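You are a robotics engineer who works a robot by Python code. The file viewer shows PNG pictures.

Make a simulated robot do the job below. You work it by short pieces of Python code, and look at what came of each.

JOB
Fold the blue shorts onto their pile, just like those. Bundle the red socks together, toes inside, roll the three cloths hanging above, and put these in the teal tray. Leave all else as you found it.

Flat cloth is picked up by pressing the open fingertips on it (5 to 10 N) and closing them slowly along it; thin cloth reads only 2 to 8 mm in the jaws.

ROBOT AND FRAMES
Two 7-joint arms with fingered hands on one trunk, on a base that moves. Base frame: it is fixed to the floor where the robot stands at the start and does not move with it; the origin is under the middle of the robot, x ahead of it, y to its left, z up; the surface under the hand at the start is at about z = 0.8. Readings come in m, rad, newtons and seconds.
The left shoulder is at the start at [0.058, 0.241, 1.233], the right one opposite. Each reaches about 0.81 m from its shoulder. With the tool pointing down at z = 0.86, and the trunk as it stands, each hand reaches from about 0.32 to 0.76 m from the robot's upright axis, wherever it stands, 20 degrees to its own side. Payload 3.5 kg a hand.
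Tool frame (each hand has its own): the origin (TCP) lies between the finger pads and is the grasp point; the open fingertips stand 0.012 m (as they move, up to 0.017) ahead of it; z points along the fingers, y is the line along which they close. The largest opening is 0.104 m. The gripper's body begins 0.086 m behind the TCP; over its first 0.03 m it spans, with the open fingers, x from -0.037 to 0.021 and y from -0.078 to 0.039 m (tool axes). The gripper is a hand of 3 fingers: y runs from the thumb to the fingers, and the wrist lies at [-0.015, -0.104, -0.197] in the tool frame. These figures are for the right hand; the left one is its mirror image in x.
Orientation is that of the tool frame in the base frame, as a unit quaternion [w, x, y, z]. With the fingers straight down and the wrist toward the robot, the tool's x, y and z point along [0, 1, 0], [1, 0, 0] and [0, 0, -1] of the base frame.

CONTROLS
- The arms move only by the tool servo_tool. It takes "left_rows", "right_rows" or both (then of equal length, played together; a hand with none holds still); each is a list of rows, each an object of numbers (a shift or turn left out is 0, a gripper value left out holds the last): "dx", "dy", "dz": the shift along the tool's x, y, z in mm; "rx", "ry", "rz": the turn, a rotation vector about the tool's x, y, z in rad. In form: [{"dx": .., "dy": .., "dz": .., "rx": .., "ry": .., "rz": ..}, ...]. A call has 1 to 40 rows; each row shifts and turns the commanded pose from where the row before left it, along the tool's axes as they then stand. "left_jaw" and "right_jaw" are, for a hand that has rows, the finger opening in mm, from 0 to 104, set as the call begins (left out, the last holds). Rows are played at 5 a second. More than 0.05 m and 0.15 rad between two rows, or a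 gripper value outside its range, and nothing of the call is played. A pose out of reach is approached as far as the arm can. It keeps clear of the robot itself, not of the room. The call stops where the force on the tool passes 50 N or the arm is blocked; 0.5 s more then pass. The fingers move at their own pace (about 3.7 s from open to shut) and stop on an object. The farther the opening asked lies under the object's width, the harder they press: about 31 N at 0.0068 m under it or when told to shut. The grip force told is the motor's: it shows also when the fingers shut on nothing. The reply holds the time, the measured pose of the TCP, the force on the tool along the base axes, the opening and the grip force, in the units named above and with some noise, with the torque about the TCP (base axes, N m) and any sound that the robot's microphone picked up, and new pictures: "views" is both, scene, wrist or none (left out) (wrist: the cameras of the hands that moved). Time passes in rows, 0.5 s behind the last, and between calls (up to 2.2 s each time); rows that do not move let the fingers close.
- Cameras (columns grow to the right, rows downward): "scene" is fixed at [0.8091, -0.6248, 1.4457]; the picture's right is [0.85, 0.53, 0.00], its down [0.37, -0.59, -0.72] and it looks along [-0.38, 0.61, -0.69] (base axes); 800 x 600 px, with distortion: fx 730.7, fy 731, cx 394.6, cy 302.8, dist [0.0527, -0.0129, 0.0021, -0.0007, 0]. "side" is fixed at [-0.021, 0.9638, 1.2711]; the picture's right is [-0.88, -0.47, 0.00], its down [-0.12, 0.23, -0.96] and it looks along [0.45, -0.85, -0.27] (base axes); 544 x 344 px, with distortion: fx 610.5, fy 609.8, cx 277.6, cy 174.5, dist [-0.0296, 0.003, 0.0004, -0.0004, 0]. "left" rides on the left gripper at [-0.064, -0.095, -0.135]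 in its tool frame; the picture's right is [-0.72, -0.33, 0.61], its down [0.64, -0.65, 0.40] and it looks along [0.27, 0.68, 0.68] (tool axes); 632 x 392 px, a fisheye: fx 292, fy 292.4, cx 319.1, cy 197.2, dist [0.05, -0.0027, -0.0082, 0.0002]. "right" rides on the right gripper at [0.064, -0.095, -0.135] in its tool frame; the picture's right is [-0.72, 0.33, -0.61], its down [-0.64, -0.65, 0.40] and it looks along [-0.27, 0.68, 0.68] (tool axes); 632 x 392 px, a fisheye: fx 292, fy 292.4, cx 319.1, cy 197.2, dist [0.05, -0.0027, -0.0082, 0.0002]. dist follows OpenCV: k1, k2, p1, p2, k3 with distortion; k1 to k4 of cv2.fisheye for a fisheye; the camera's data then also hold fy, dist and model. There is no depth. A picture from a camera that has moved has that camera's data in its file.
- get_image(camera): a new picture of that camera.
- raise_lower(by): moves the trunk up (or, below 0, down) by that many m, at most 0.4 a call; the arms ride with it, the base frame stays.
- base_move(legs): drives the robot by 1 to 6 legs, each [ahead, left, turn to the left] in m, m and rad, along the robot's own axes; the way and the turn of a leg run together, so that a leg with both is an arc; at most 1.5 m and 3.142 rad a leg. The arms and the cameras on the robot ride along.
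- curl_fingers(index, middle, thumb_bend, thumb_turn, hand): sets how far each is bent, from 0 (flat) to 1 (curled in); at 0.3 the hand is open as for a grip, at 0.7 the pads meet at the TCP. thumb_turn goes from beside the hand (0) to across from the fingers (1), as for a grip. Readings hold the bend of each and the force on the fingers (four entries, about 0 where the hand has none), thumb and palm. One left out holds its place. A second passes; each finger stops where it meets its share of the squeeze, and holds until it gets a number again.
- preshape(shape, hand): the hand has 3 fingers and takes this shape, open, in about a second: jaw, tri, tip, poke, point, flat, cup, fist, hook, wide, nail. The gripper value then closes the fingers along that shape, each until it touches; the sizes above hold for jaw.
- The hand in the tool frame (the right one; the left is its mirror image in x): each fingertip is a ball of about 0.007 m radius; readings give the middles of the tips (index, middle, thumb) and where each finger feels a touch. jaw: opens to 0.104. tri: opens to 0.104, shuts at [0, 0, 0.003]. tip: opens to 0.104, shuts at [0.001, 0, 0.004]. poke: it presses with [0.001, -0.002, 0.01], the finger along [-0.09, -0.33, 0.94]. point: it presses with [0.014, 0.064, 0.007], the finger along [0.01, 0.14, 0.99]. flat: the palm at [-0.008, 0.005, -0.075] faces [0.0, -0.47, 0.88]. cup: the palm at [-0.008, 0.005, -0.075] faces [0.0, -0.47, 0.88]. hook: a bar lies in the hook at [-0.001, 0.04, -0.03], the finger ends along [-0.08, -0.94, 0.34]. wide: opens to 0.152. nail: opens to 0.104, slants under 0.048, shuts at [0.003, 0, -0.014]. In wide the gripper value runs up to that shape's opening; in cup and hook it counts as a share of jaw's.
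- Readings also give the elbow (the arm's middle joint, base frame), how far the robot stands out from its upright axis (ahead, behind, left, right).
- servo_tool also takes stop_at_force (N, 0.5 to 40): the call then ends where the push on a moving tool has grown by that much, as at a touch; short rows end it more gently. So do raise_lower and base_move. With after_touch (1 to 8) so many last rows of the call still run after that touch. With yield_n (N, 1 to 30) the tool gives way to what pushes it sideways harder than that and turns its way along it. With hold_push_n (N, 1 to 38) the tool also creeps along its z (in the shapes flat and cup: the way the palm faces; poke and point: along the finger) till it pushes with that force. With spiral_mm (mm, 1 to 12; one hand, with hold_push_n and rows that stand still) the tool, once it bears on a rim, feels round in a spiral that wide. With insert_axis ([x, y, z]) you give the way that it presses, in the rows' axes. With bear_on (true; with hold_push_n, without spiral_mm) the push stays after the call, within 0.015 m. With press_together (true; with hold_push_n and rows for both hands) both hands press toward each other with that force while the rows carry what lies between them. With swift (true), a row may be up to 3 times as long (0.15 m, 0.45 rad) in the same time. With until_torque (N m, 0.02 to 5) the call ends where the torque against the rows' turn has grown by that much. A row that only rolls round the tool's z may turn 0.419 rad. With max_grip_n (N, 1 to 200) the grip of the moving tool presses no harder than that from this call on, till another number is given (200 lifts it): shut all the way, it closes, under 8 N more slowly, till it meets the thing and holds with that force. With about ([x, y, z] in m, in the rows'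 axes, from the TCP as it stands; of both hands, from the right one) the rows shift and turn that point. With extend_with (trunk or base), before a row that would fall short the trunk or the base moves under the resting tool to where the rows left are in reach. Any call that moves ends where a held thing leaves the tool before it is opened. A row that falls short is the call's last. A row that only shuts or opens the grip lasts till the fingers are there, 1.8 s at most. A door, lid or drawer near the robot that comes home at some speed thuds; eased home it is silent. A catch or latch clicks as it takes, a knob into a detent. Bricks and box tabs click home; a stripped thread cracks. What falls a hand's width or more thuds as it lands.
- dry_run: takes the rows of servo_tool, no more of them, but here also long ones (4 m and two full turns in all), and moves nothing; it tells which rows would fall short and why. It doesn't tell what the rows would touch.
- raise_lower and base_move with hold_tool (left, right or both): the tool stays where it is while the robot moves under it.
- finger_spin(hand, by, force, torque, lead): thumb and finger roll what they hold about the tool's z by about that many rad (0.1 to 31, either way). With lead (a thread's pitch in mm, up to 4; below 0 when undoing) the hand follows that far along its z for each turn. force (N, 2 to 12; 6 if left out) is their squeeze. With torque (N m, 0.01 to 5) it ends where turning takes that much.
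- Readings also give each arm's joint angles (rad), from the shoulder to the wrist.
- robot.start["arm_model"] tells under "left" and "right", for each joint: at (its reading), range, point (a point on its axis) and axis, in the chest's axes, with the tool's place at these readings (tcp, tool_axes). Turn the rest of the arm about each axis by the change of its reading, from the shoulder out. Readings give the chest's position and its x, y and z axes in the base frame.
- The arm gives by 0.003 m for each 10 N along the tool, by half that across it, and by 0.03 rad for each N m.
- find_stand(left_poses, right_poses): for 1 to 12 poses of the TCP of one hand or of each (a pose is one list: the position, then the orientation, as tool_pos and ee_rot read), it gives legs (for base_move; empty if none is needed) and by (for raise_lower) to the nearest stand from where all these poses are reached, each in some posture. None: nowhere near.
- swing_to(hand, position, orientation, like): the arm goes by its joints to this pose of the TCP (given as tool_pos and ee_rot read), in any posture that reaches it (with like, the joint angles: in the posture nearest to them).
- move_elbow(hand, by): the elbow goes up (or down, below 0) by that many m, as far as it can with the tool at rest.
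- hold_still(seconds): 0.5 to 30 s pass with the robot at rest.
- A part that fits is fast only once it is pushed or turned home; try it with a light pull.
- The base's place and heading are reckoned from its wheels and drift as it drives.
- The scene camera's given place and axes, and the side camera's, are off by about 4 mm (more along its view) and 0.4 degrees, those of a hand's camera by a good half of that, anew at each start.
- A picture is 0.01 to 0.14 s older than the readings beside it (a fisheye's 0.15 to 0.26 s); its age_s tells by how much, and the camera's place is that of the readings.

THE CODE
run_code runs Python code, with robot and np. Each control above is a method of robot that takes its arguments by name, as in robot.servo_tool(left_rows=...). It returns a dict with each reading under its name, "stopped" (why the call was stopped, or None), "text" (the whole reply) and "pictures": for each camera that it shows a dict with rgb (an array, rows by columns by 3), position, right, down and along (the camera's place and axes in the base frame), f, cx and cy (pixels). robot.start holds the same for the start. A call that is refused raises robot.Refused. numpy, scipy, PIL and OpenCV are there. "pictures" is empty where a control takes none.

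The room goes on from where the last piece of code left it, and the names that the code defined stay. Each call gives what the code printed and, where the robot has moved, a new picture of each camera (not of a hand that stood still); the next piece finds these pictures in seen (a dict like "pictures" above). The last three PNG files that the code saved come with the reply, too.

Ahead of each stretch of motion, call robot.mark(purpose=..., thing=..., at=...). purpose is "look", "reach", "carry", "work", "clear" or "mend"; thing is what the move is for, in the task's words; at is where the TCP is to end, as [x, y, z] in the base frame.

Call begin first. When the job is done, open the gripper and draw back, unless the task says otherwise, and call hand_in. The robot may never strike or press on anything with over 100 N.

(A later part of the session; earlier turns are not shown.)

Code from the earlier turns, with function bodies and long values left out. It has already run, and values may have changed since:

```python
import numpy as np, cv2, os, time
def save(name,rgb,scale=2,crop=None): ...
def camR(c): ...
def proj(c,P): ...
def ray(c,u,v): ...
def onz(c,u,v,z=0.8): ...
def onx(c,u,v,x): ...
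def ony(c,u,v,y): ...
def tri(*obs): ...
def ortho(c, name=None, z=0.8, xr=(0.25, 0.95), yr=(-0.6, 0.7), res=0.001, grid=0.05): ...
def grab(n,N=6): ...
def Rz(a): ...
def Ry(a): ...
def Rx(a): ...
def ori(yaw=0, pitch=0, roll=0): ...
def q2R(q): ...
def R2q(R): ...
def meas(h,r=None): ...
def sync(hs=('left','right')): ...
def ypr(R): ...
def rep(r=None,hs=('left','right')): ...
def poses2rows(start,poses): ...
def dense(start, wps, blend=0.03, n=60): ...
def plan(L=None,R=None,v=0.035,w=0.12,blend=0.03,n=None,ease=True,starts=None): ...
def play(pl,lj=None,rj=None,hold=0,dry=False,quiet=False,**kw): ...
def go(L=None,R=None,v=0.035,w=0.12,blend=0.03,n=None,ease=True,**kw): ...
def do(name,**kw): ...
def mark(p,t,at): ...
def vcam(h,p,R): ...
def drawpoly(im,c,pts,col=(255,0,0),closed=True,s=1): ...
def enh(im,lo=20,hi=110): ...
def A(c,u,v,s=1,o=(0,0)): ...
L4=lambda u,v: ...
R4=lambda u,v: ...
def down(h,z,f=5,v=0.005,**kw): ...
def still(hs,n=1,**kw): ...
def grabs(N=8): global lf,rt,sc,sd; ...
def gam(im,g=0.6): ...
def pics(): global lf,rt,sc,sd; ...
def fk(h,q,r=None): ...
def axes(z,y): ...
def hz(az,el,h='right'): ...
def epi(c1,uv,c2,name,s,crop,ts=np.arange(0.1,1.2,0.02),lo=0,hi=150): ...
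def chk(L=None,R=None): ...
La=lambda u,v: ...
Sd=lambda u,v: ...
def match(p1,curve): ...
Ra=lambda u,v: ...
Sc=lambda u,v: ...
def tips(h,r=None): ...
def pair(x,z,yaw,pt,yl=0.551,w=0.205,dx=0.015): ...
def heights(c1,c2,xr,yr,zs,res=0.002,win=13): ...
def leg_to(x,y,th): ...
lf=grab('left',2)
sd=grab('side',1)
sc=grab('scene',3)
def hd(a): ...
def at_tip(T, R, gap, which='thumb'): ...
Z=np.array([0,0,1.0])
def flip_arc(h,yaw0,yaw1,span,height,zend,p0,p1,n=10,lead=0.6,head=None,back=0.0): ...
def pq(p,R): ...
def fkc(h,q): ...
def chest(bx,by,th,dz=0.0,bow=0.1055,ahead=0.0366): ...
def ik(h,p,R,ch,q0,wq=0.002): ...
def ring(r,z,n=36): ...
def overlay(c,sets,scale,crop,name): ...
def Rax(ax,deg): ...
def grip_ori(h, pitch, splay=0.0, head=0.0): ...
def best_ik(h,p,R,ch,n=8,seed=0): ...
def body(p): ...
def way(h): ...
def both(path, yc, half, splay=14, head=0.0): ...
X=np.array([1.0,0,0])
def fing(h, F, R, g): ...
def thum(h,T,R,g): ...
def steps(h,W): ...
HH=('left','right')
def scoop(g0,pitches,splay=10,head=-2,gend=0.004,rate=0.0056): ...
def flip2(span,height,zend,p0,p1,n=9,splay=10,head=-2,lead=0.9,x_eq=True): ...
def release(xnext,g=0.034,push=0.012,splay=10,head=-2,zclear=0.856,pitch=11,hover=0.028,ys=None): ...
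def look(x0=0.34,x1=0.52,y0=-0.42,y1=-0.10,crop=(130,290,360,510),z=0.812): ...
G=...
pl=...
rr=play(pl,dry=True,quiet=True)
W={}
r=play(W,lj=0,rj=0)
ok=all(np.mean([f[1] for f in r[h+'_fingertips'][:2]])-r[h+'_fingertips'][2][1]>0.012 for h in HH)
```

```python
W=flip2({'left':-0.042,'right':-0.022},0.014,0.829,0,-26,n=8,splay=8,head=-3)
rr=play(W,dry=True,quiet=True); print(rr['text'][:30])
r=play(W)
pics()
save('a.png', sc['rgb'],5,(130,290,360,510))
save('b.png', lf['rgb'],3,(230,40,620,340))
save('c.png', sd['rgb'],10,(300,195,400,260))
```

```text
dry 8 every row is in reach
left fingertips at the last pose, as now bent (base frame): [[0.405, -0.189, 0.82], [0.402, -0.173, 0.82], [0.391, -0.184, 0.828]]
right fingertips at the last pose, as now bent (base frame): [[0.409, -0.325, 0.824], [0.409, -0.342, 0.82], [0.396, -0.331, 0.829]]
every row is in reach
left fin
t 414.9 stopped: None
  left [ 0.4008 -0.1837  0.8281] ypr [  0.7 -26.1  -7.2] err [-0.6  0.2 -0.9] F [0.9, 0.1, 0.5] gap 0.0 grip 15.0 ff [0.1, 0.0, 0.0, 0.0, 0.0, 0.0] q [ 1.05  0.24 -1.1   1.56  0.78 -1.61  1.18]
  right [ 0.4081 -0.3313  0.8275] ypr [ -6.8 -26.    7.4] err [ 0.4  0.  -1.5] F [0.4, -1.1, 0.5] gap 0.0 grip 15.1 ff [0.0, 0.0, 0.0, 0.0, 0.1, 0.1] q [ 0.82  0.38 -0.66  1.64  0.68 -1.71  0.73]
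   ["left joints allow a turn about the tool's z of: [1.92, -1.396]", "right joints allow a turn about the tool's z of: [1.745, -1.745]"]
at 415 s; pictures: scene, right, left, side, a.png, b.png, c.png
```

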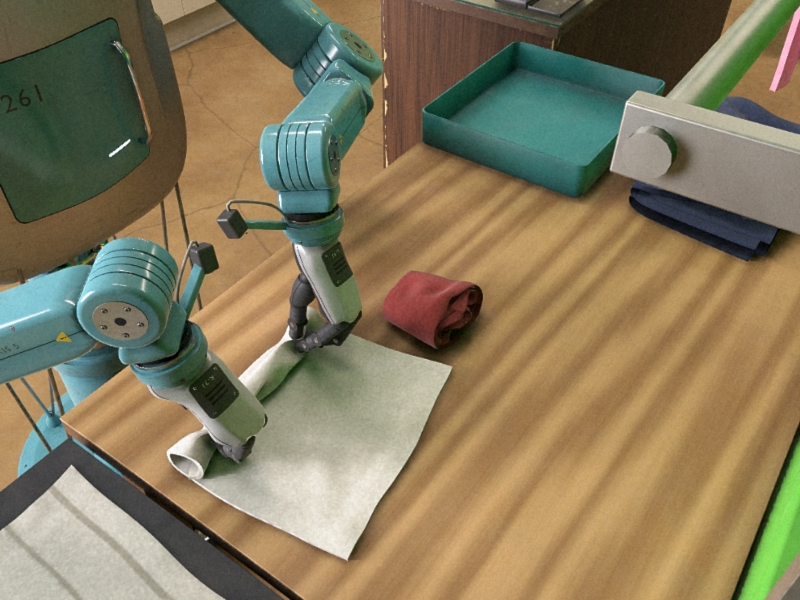

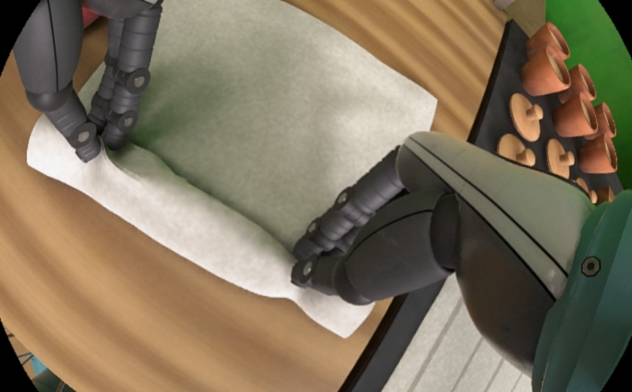

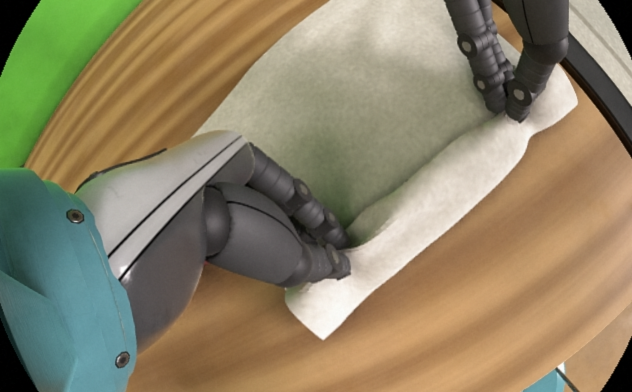

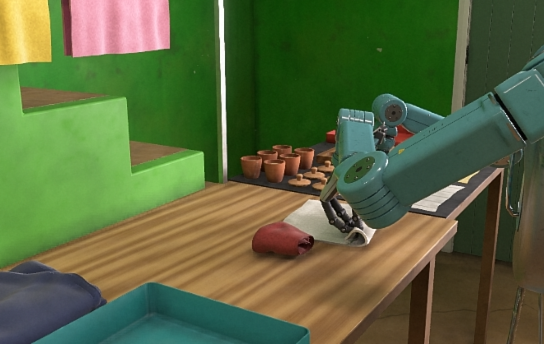

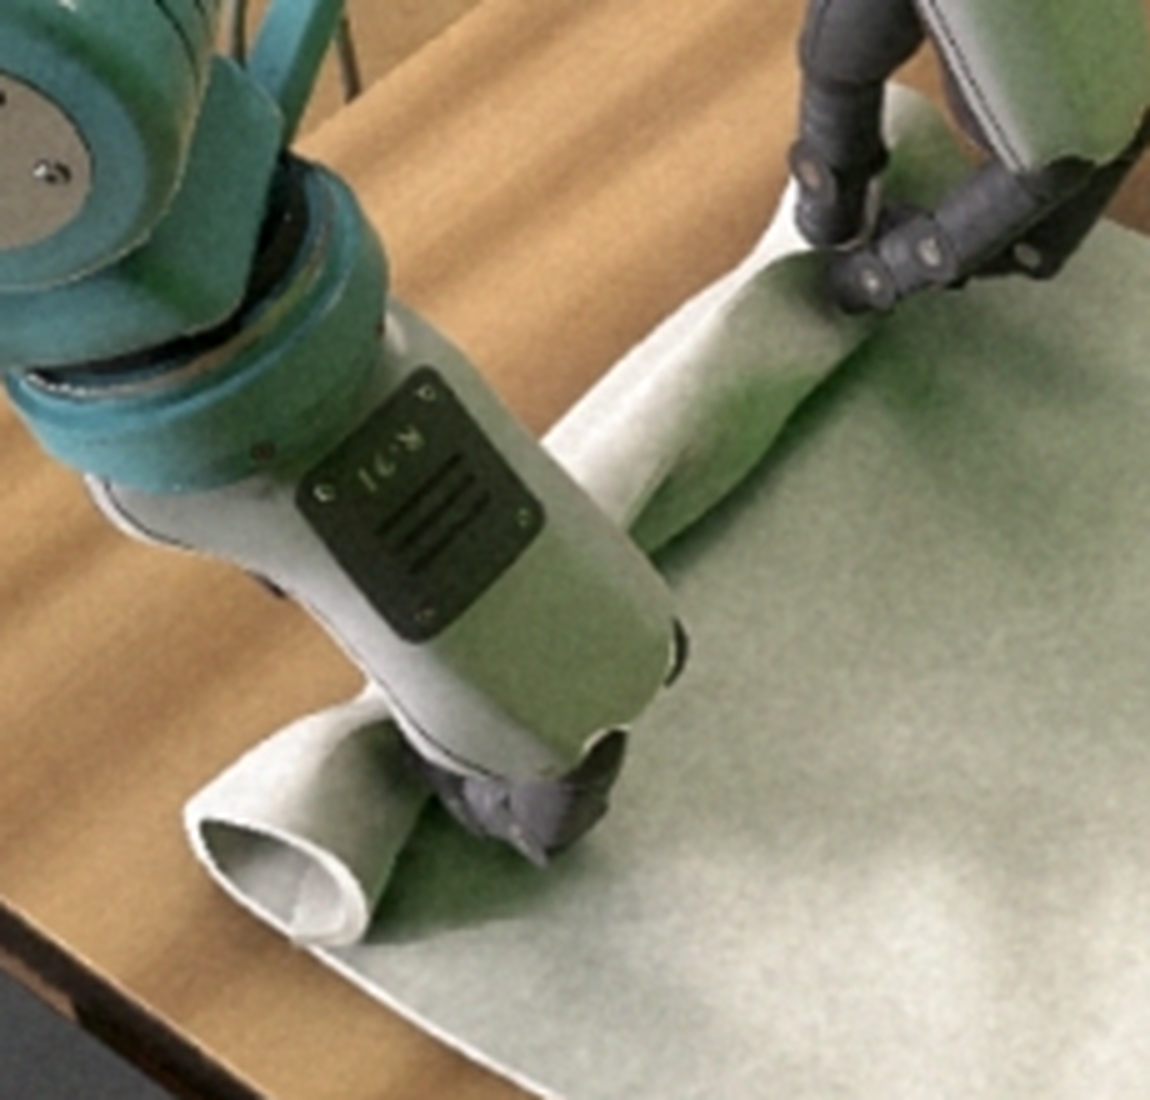

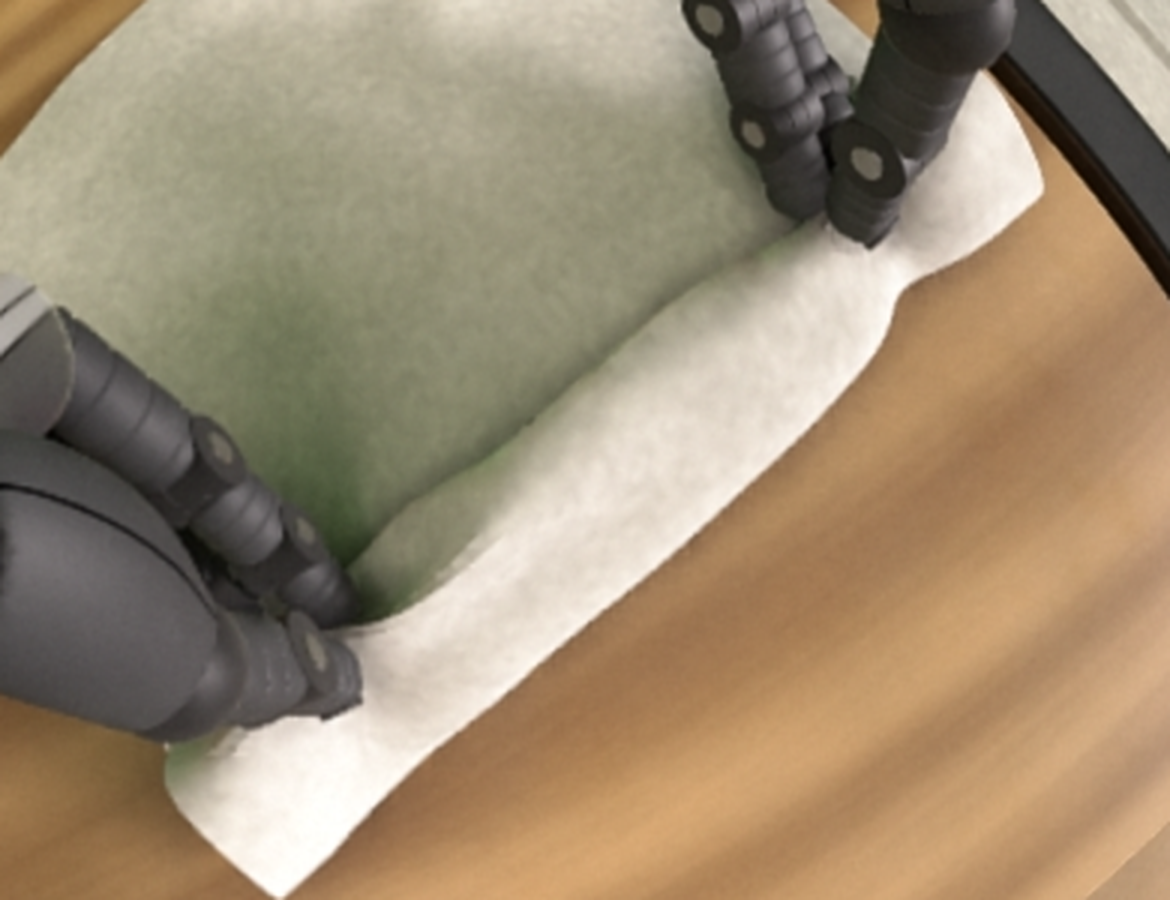

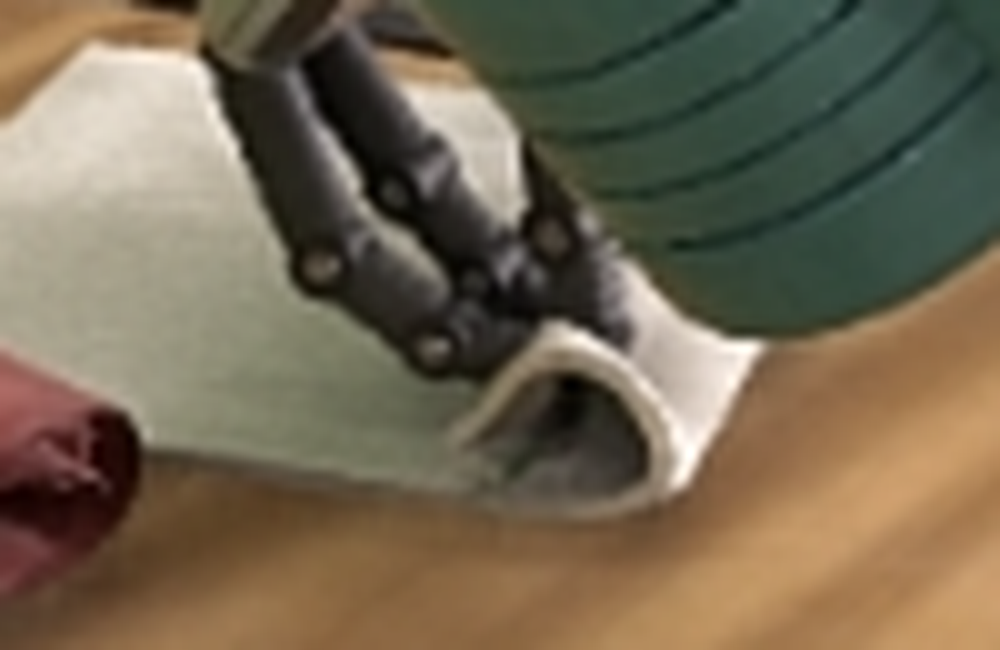

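```python
W=flip2({'left':0.030,'right':0.018},0.001,0.826,-26,-38,n=6,splay=8,head=-1)
r=play(W)
pics()
save('a.png', sc['rgb'],5,(130,290,360,510))
save('b.png', lf['rgb'],3,(230,40,620,340))
save('c.png', sd['rgb'],10,(300,195,400,260))
```

```text
t 416.5 stopped: None
  left [ 0.4305 -0.1843  0.8253] ypr [  3.7 -38.3  -6.2] err [-0.3 -0.1 -0.7] F [0.9, 0.8, 0.3] gap 0.0 grip 14.9 ff [0.0, 0.1, 0.0, 0.0, 0.0, 0.1] q [ 1.15  0.11 -1.03  1.14  0.94 -1.62  0.99]
  right [ 0.4256 -0.3311  0.8263] ypr [ -6.1 -38.3   6.1] err [-0.5  0.5  0.3] F [0.7, -1.5, 0.0] gap 0.0 grip 15.5 ff [0.0, 0.0, 0.1, 0.0, 0.0, 0.1] q [ 0.98  0.26 -0.68  1.27  0.77 -1.78  0.59]
   ["left joints allow a turn about the tool's z of: [1.396, -0.698]", "right joints allow a turn about the tool's z of: [1.222, -1.222]"]
at 417 s; pictures: scene, right, left, side, a.png, b.png, c.png
```

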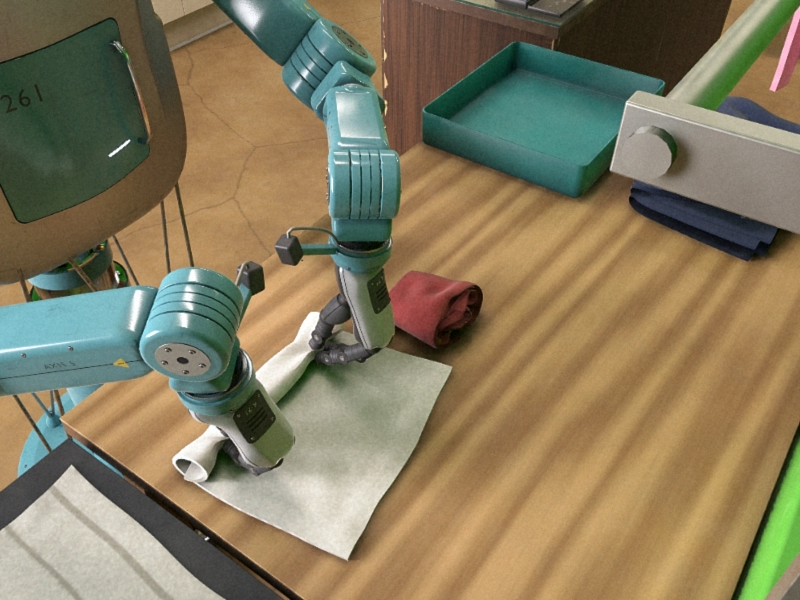

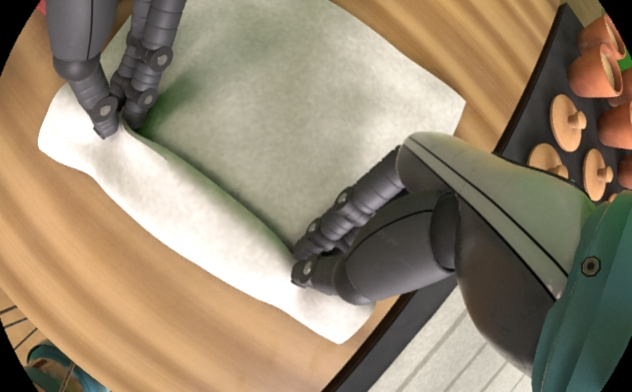

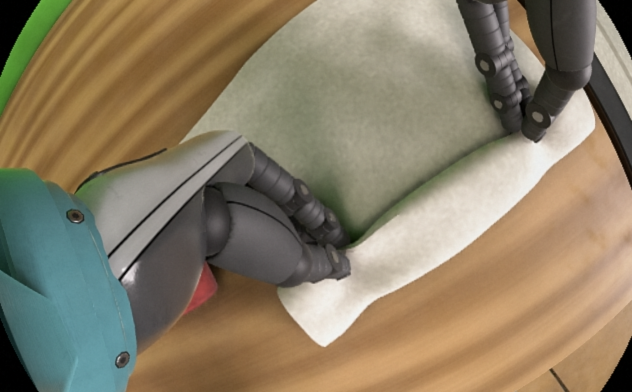

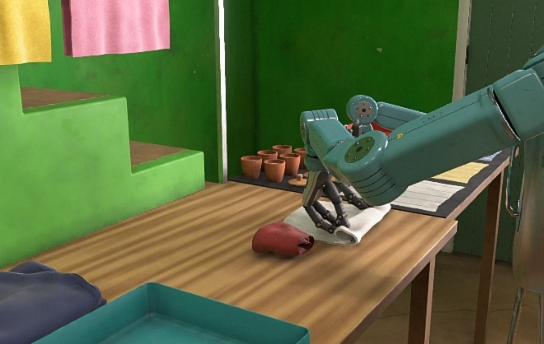

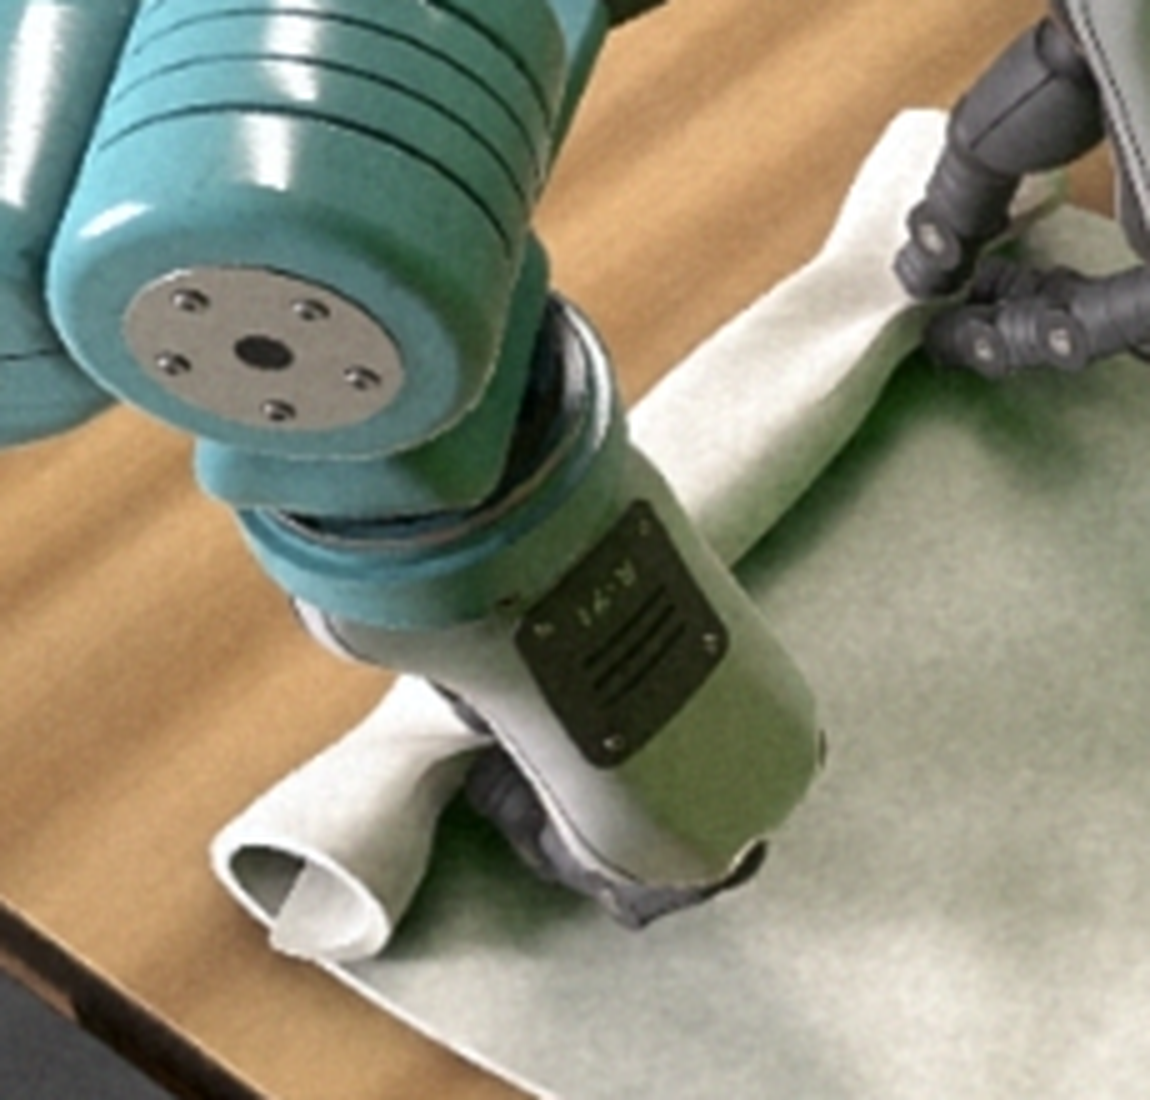

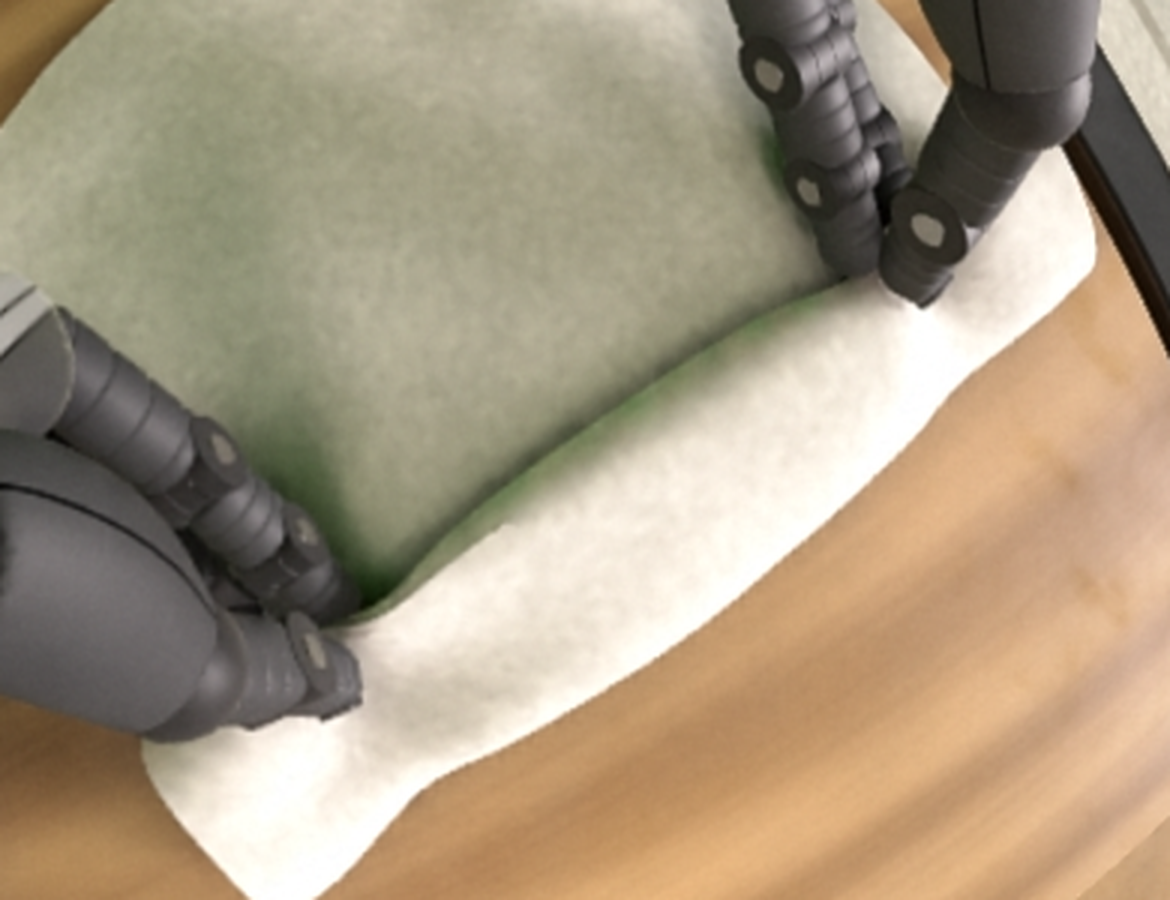

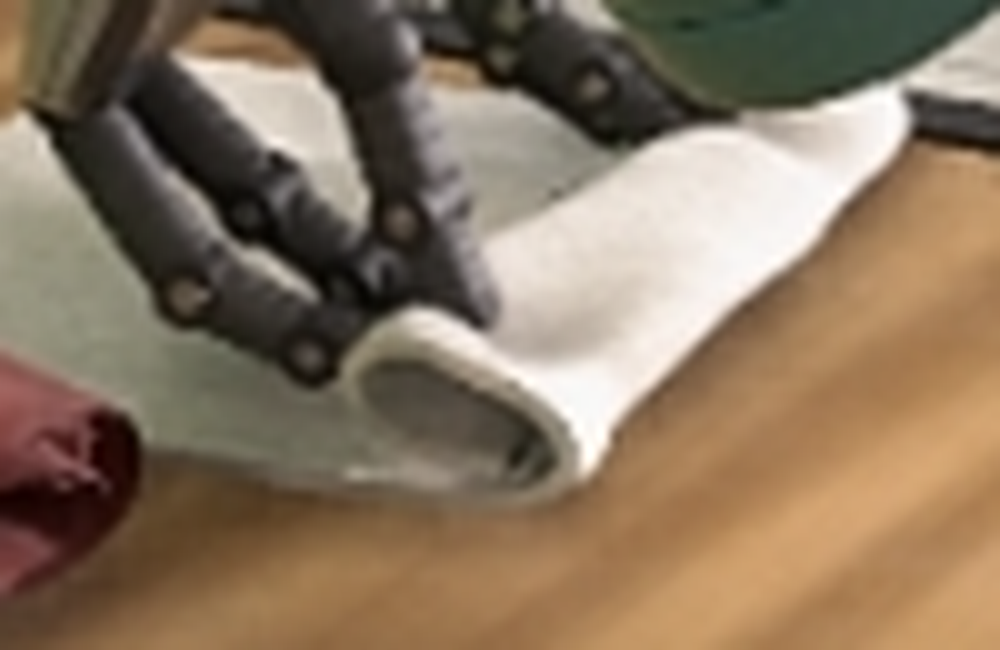

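```python
W=release({'left':0.344,'right':0.343},g=0.028,push=0.006,splay=8,head=-1,zclear=0.858,hover=0.036,pitch=1)
print(max(s[1] for s in steps('left',W['left'])),max(s[0] for s in steps('left',W['left'])))
rr=play(W,dry=True,quiet=True); print(rr['text'][:30])
if 'every row' in rr['text']:
    mark('reach','white cloth',W['right'][-1][0])
    r=play(W,lj=28,rj=28)
    print(tips('left'),tips('right'))
    look()
```

```text
0.105 23.7
dry 13 every row is in reach
left fingertips at the last pose, as now bent (base frame): [[0.371, -0.192, 0.844], [0.37, -0.172, 0.841], [0.357, -0.183, 0.844]]
right fingertips at the last pose, as now bent (base frame): [[0.367, -0.325, 0.846], [0.368, -0.342, 0.844], [0.355, -0.331, 0.845]]
every row is in reach
left fin
t 420.0 stopped: None
  left [ 0.3661 -0.1835  0.8477] ypr [-1.2  0.1 -7.9] err [ 0.1  0.  -0.8] F [0.7, 0.3, 0.8] gap 0.027 grip 0.0 ff [0.1, 0.1, 0.0, 0.0, 0.1, 0.0] q [ 0.96  0.34 -1.29  2.04  0.26 -1.68  1.48]
  right [ 0.3641 -0.3315  0.8491] ypr [-0.9  0.   7.9] err [-0.9  0.2  0.6] F [0.1, -0.5, 0.1] gap 0.0303 grip 0.2 ff [0.0, 0.0, 0.0, 0.0, 0.0, 0.1] q [ 0.52  0.59 -0.68  2.21  0.35 -1.49  0.88]
   ["left joints allow a turn about the tool's z of: [4.363, -1.396]", "right joints allow a turn about the tool's z of: [0.698, -4.014]"]
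[[ 0.3873 -0.1902  0.8446]
 [ 0.3869 -0.1732  0.8419]
 [ 0.3439 -0.1837  0.8449]] [[ 0.3852 -0.3248  0.8463]
 [ 0.3853 -0.3416  0.8437]
 [ 0.3412 -0.3307  0.8457]]
at 420 s; pictures: scene, right, left, side, a.png, o1.png, o2.png
```

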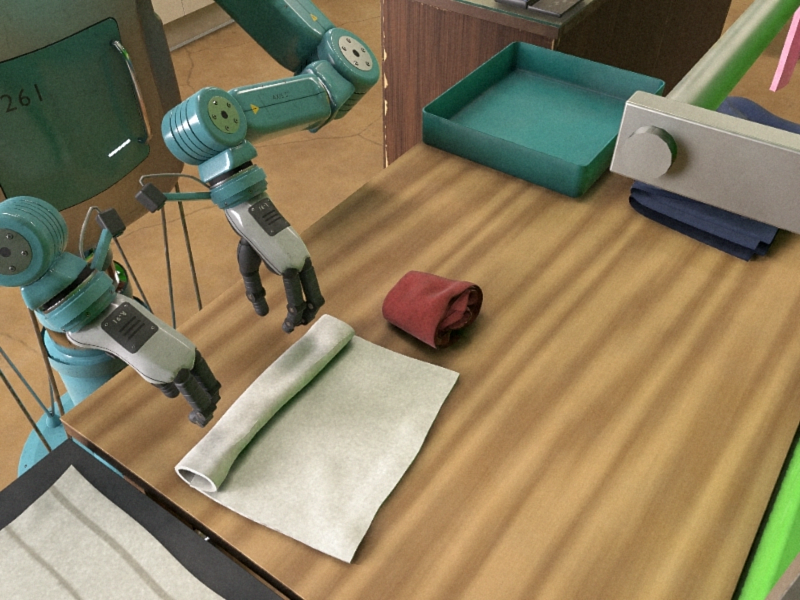

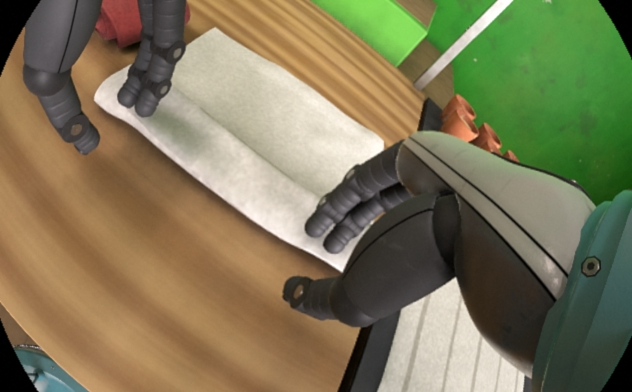

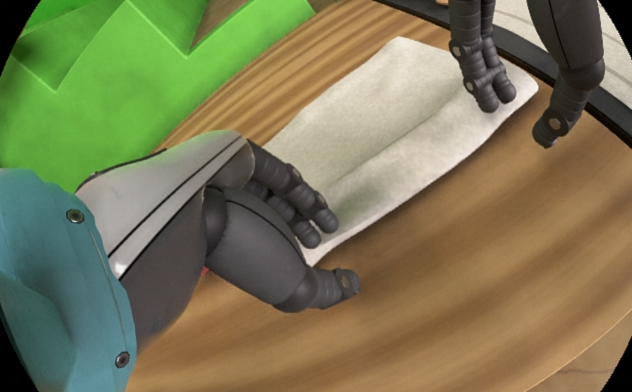

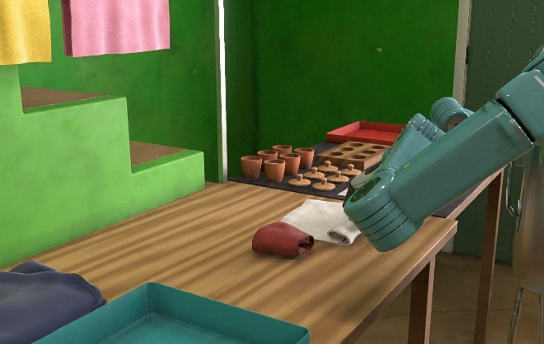

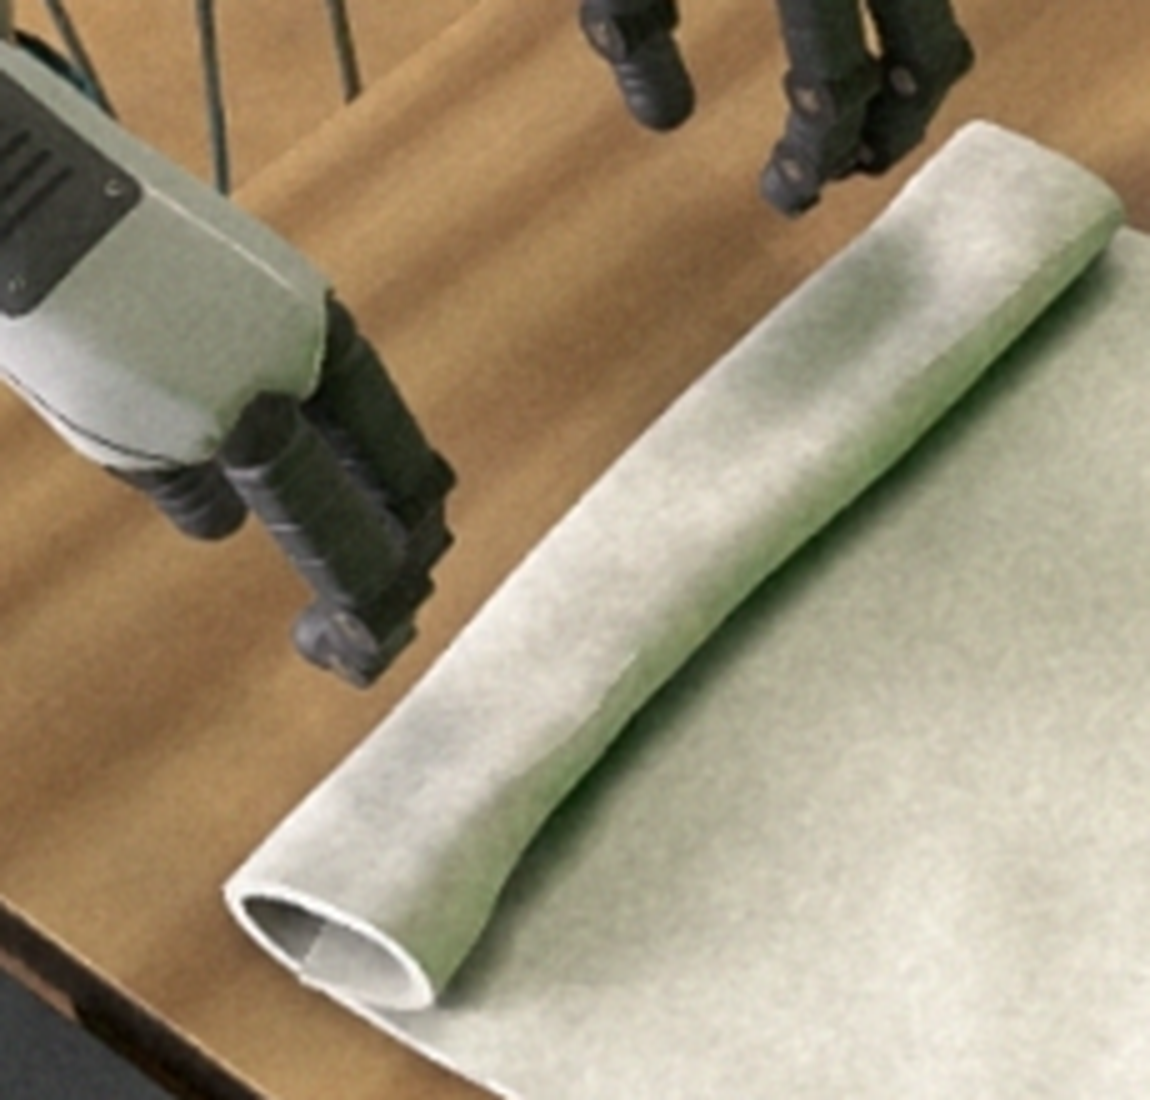

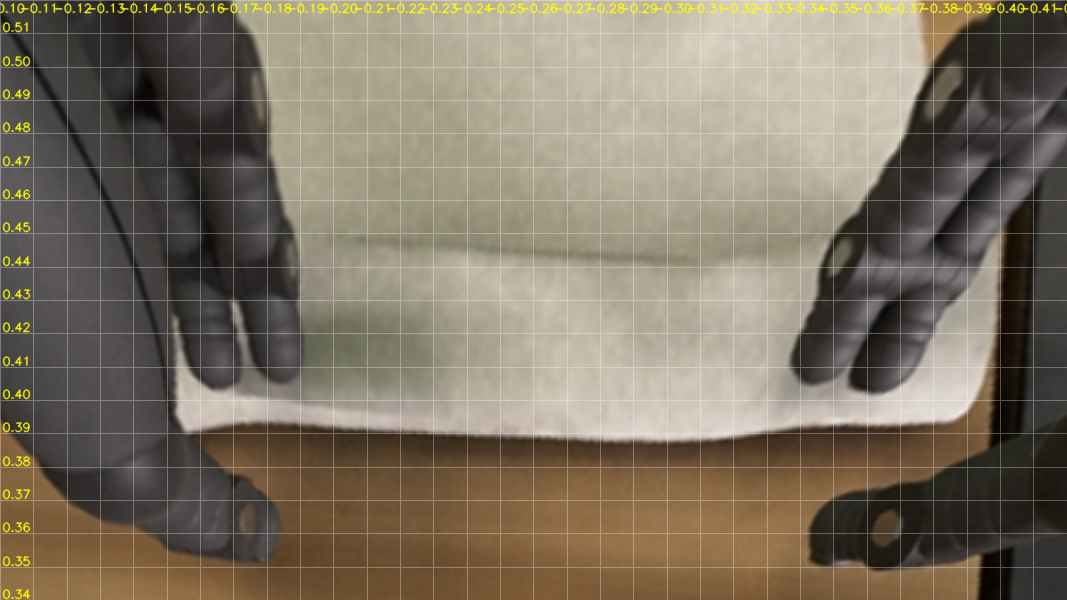

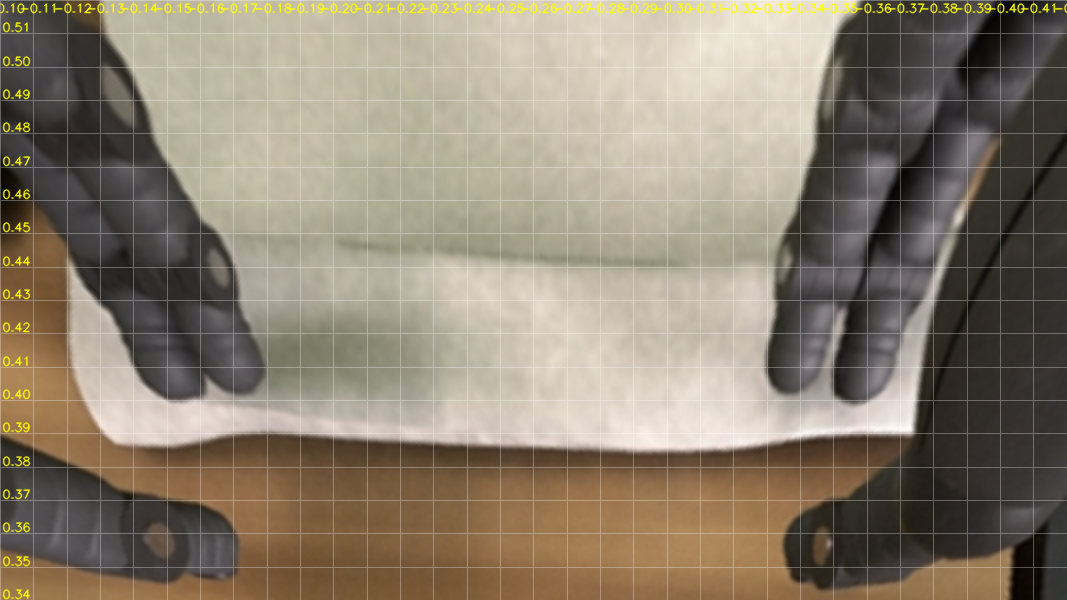

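```python
def stroke(xs,zs,ys,pitch=0,splay=8,head=-1,g=0.028):
    W={}
    for h in HH:
        W[h]=[fing(h,np.array([x+ (0 if not isinstance(ys[h],tuple) else ys[h][1]),(ys[h] if not isinstance(ys[h],tuple) else ys[h][0]),z]),grip_ori(h,pitch,splay,head),g) for x,z in zip(xs,zs)]
    return W
xs=[0.390,0.393,0.396,0.400,0.406,0.413,0.420,0.427,0.434,0.441,0.448]
zs=[0.836,0.829,0.824,0.8225,0.8225,0.8225,0.8225,0.823,0.823,0.823,0.823]
W=stroke(xs,zs,{'left':-0.182,'right':-0.331})
mark('work','white cloth',W['right'][-1][0])
r=play(W)
print(tips('left'),tips('right'))
look(0.36,0.54)
```

```text
t 422.7 stopped: None
  left [ 0.4273 -0.1828  0.8267] ypr [-1.1 -0.  -7.9] err [ 0.3  0.8 -0.6] F [0.1, -0.5, 0.7] gap 0.027 grip 0.1 ff [0.0, 0.1, 0.0, 0.0, 0.0, 0.0] q [ 1.    0.33 -1.26  1.8   0.3  -1.48  1.39]
  right [ 0.4267 -0.3284  0.8279] ypr [-0.9  0.   8. ] err [-0.3  0.3  0.6] F [-0.5, -0.1, 0.2] gap 0.03 grip 0.1 ff [0.0, 0.0, 0.0, 0.1, 0.0, 0.0] q [ 0.62  0.49 -0.7   1.93  0.36 -1.37  0.78]
   ["left joints allow a turn about the tool's z of: [2.793, -2.269]", "right joints allow a turn about the tool's z of: [1.047, -3.491]"]
[[ 0.4485 -0.1895  0.8235]
 [ 0.4481 -0.1725  0.8209]
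 [ 0.4051 -0.1831  0.824 ]] [[ 0.4478 -0.3217  0.8252]
 [ 0.4479 -0.3385  0.8225]
 [ 0.4038 -0.3276  0.8245]]
at 423 s; pictures: scene, right, left, side, a.png, o1.png, o2.png
```

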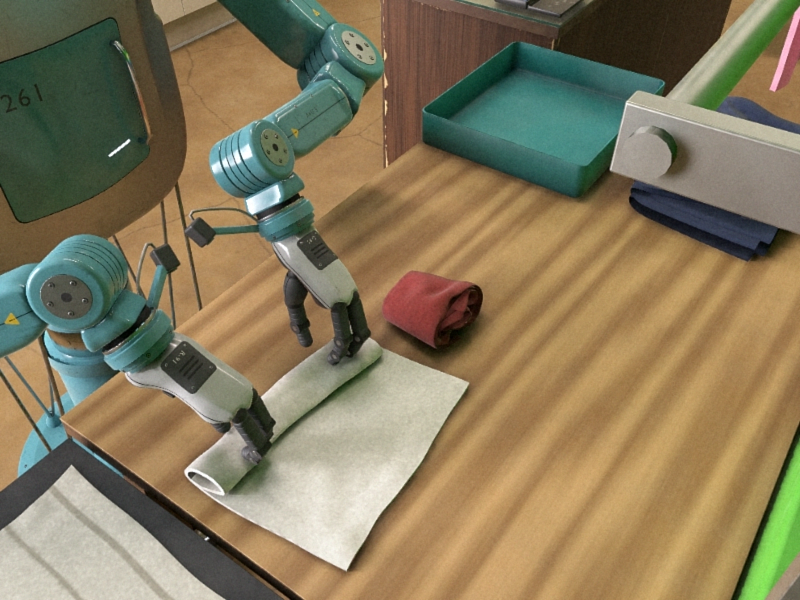

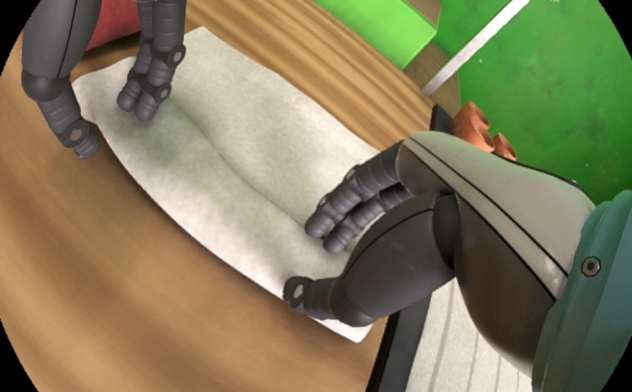

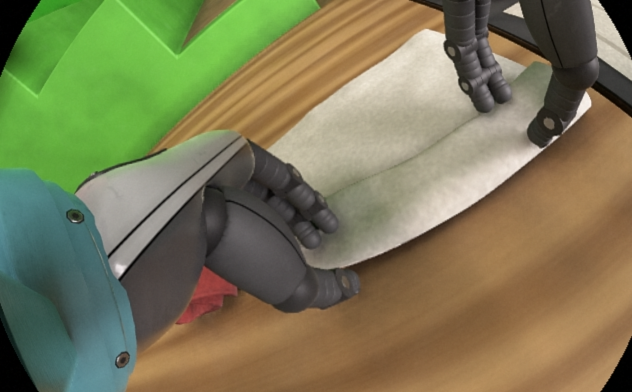

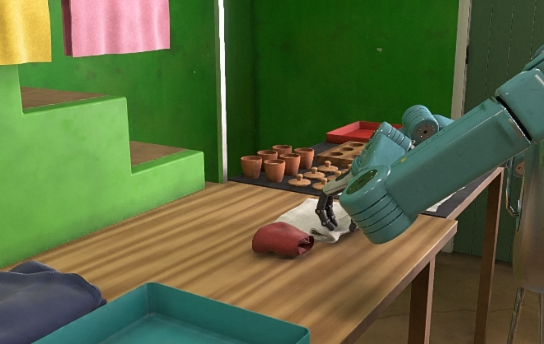

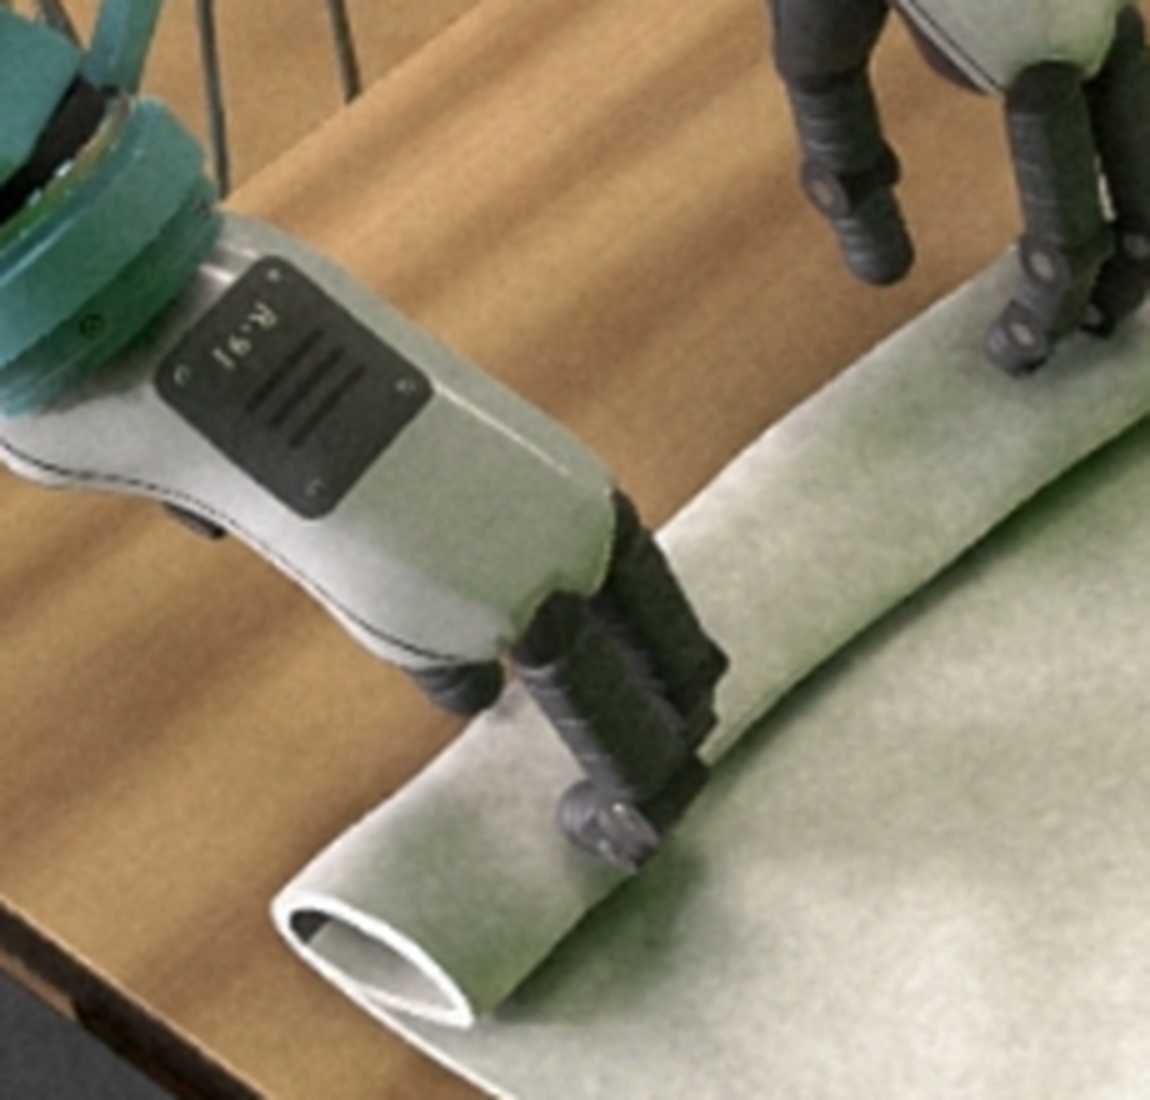

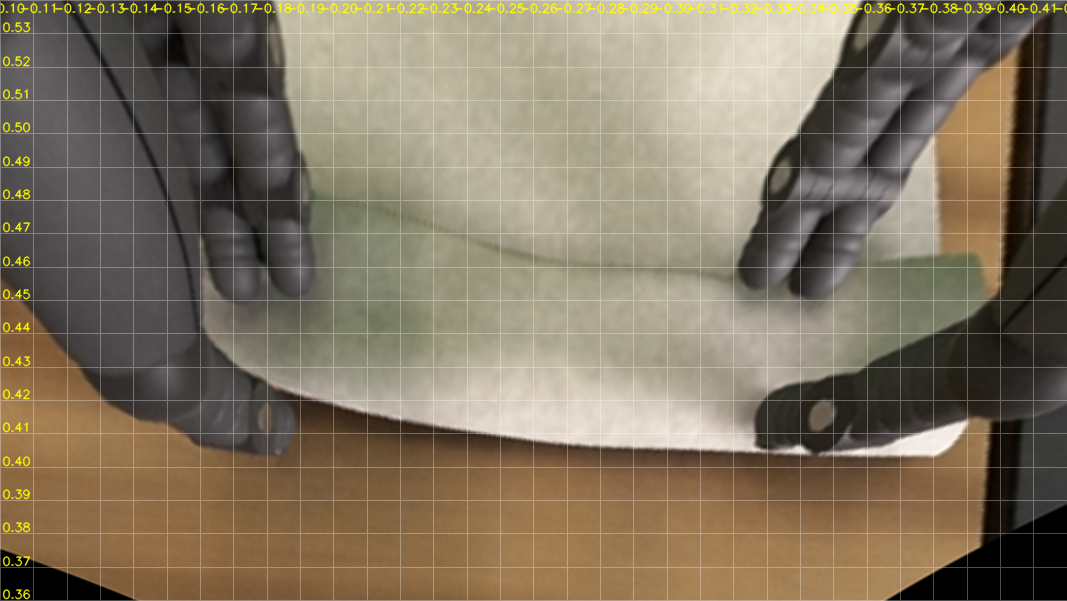

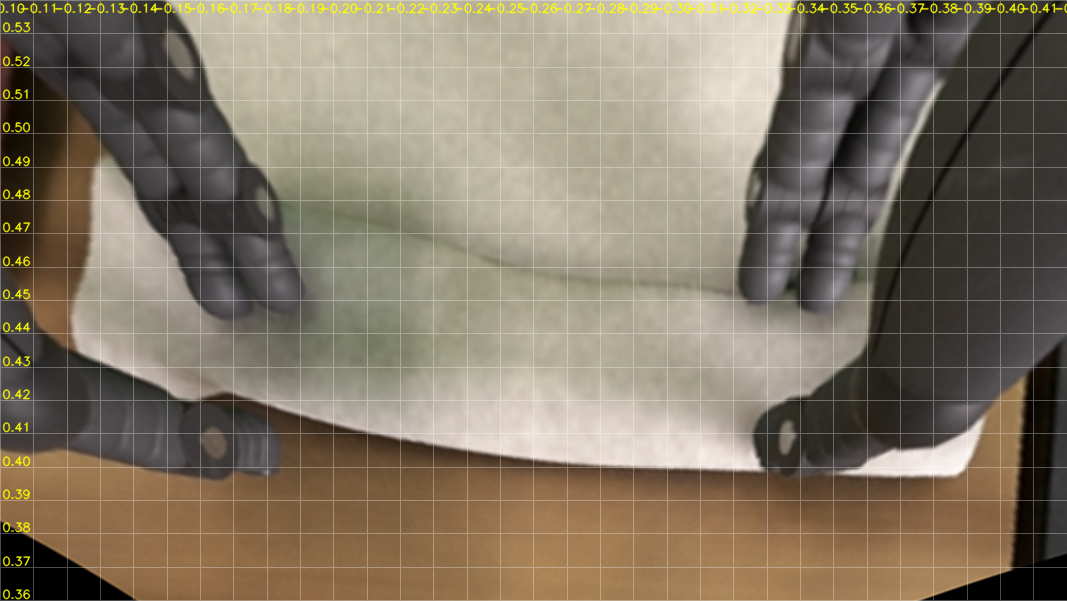

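```python
look()
```

```text
at 423 s; pictures: a.png, o1.png, o2.png
```

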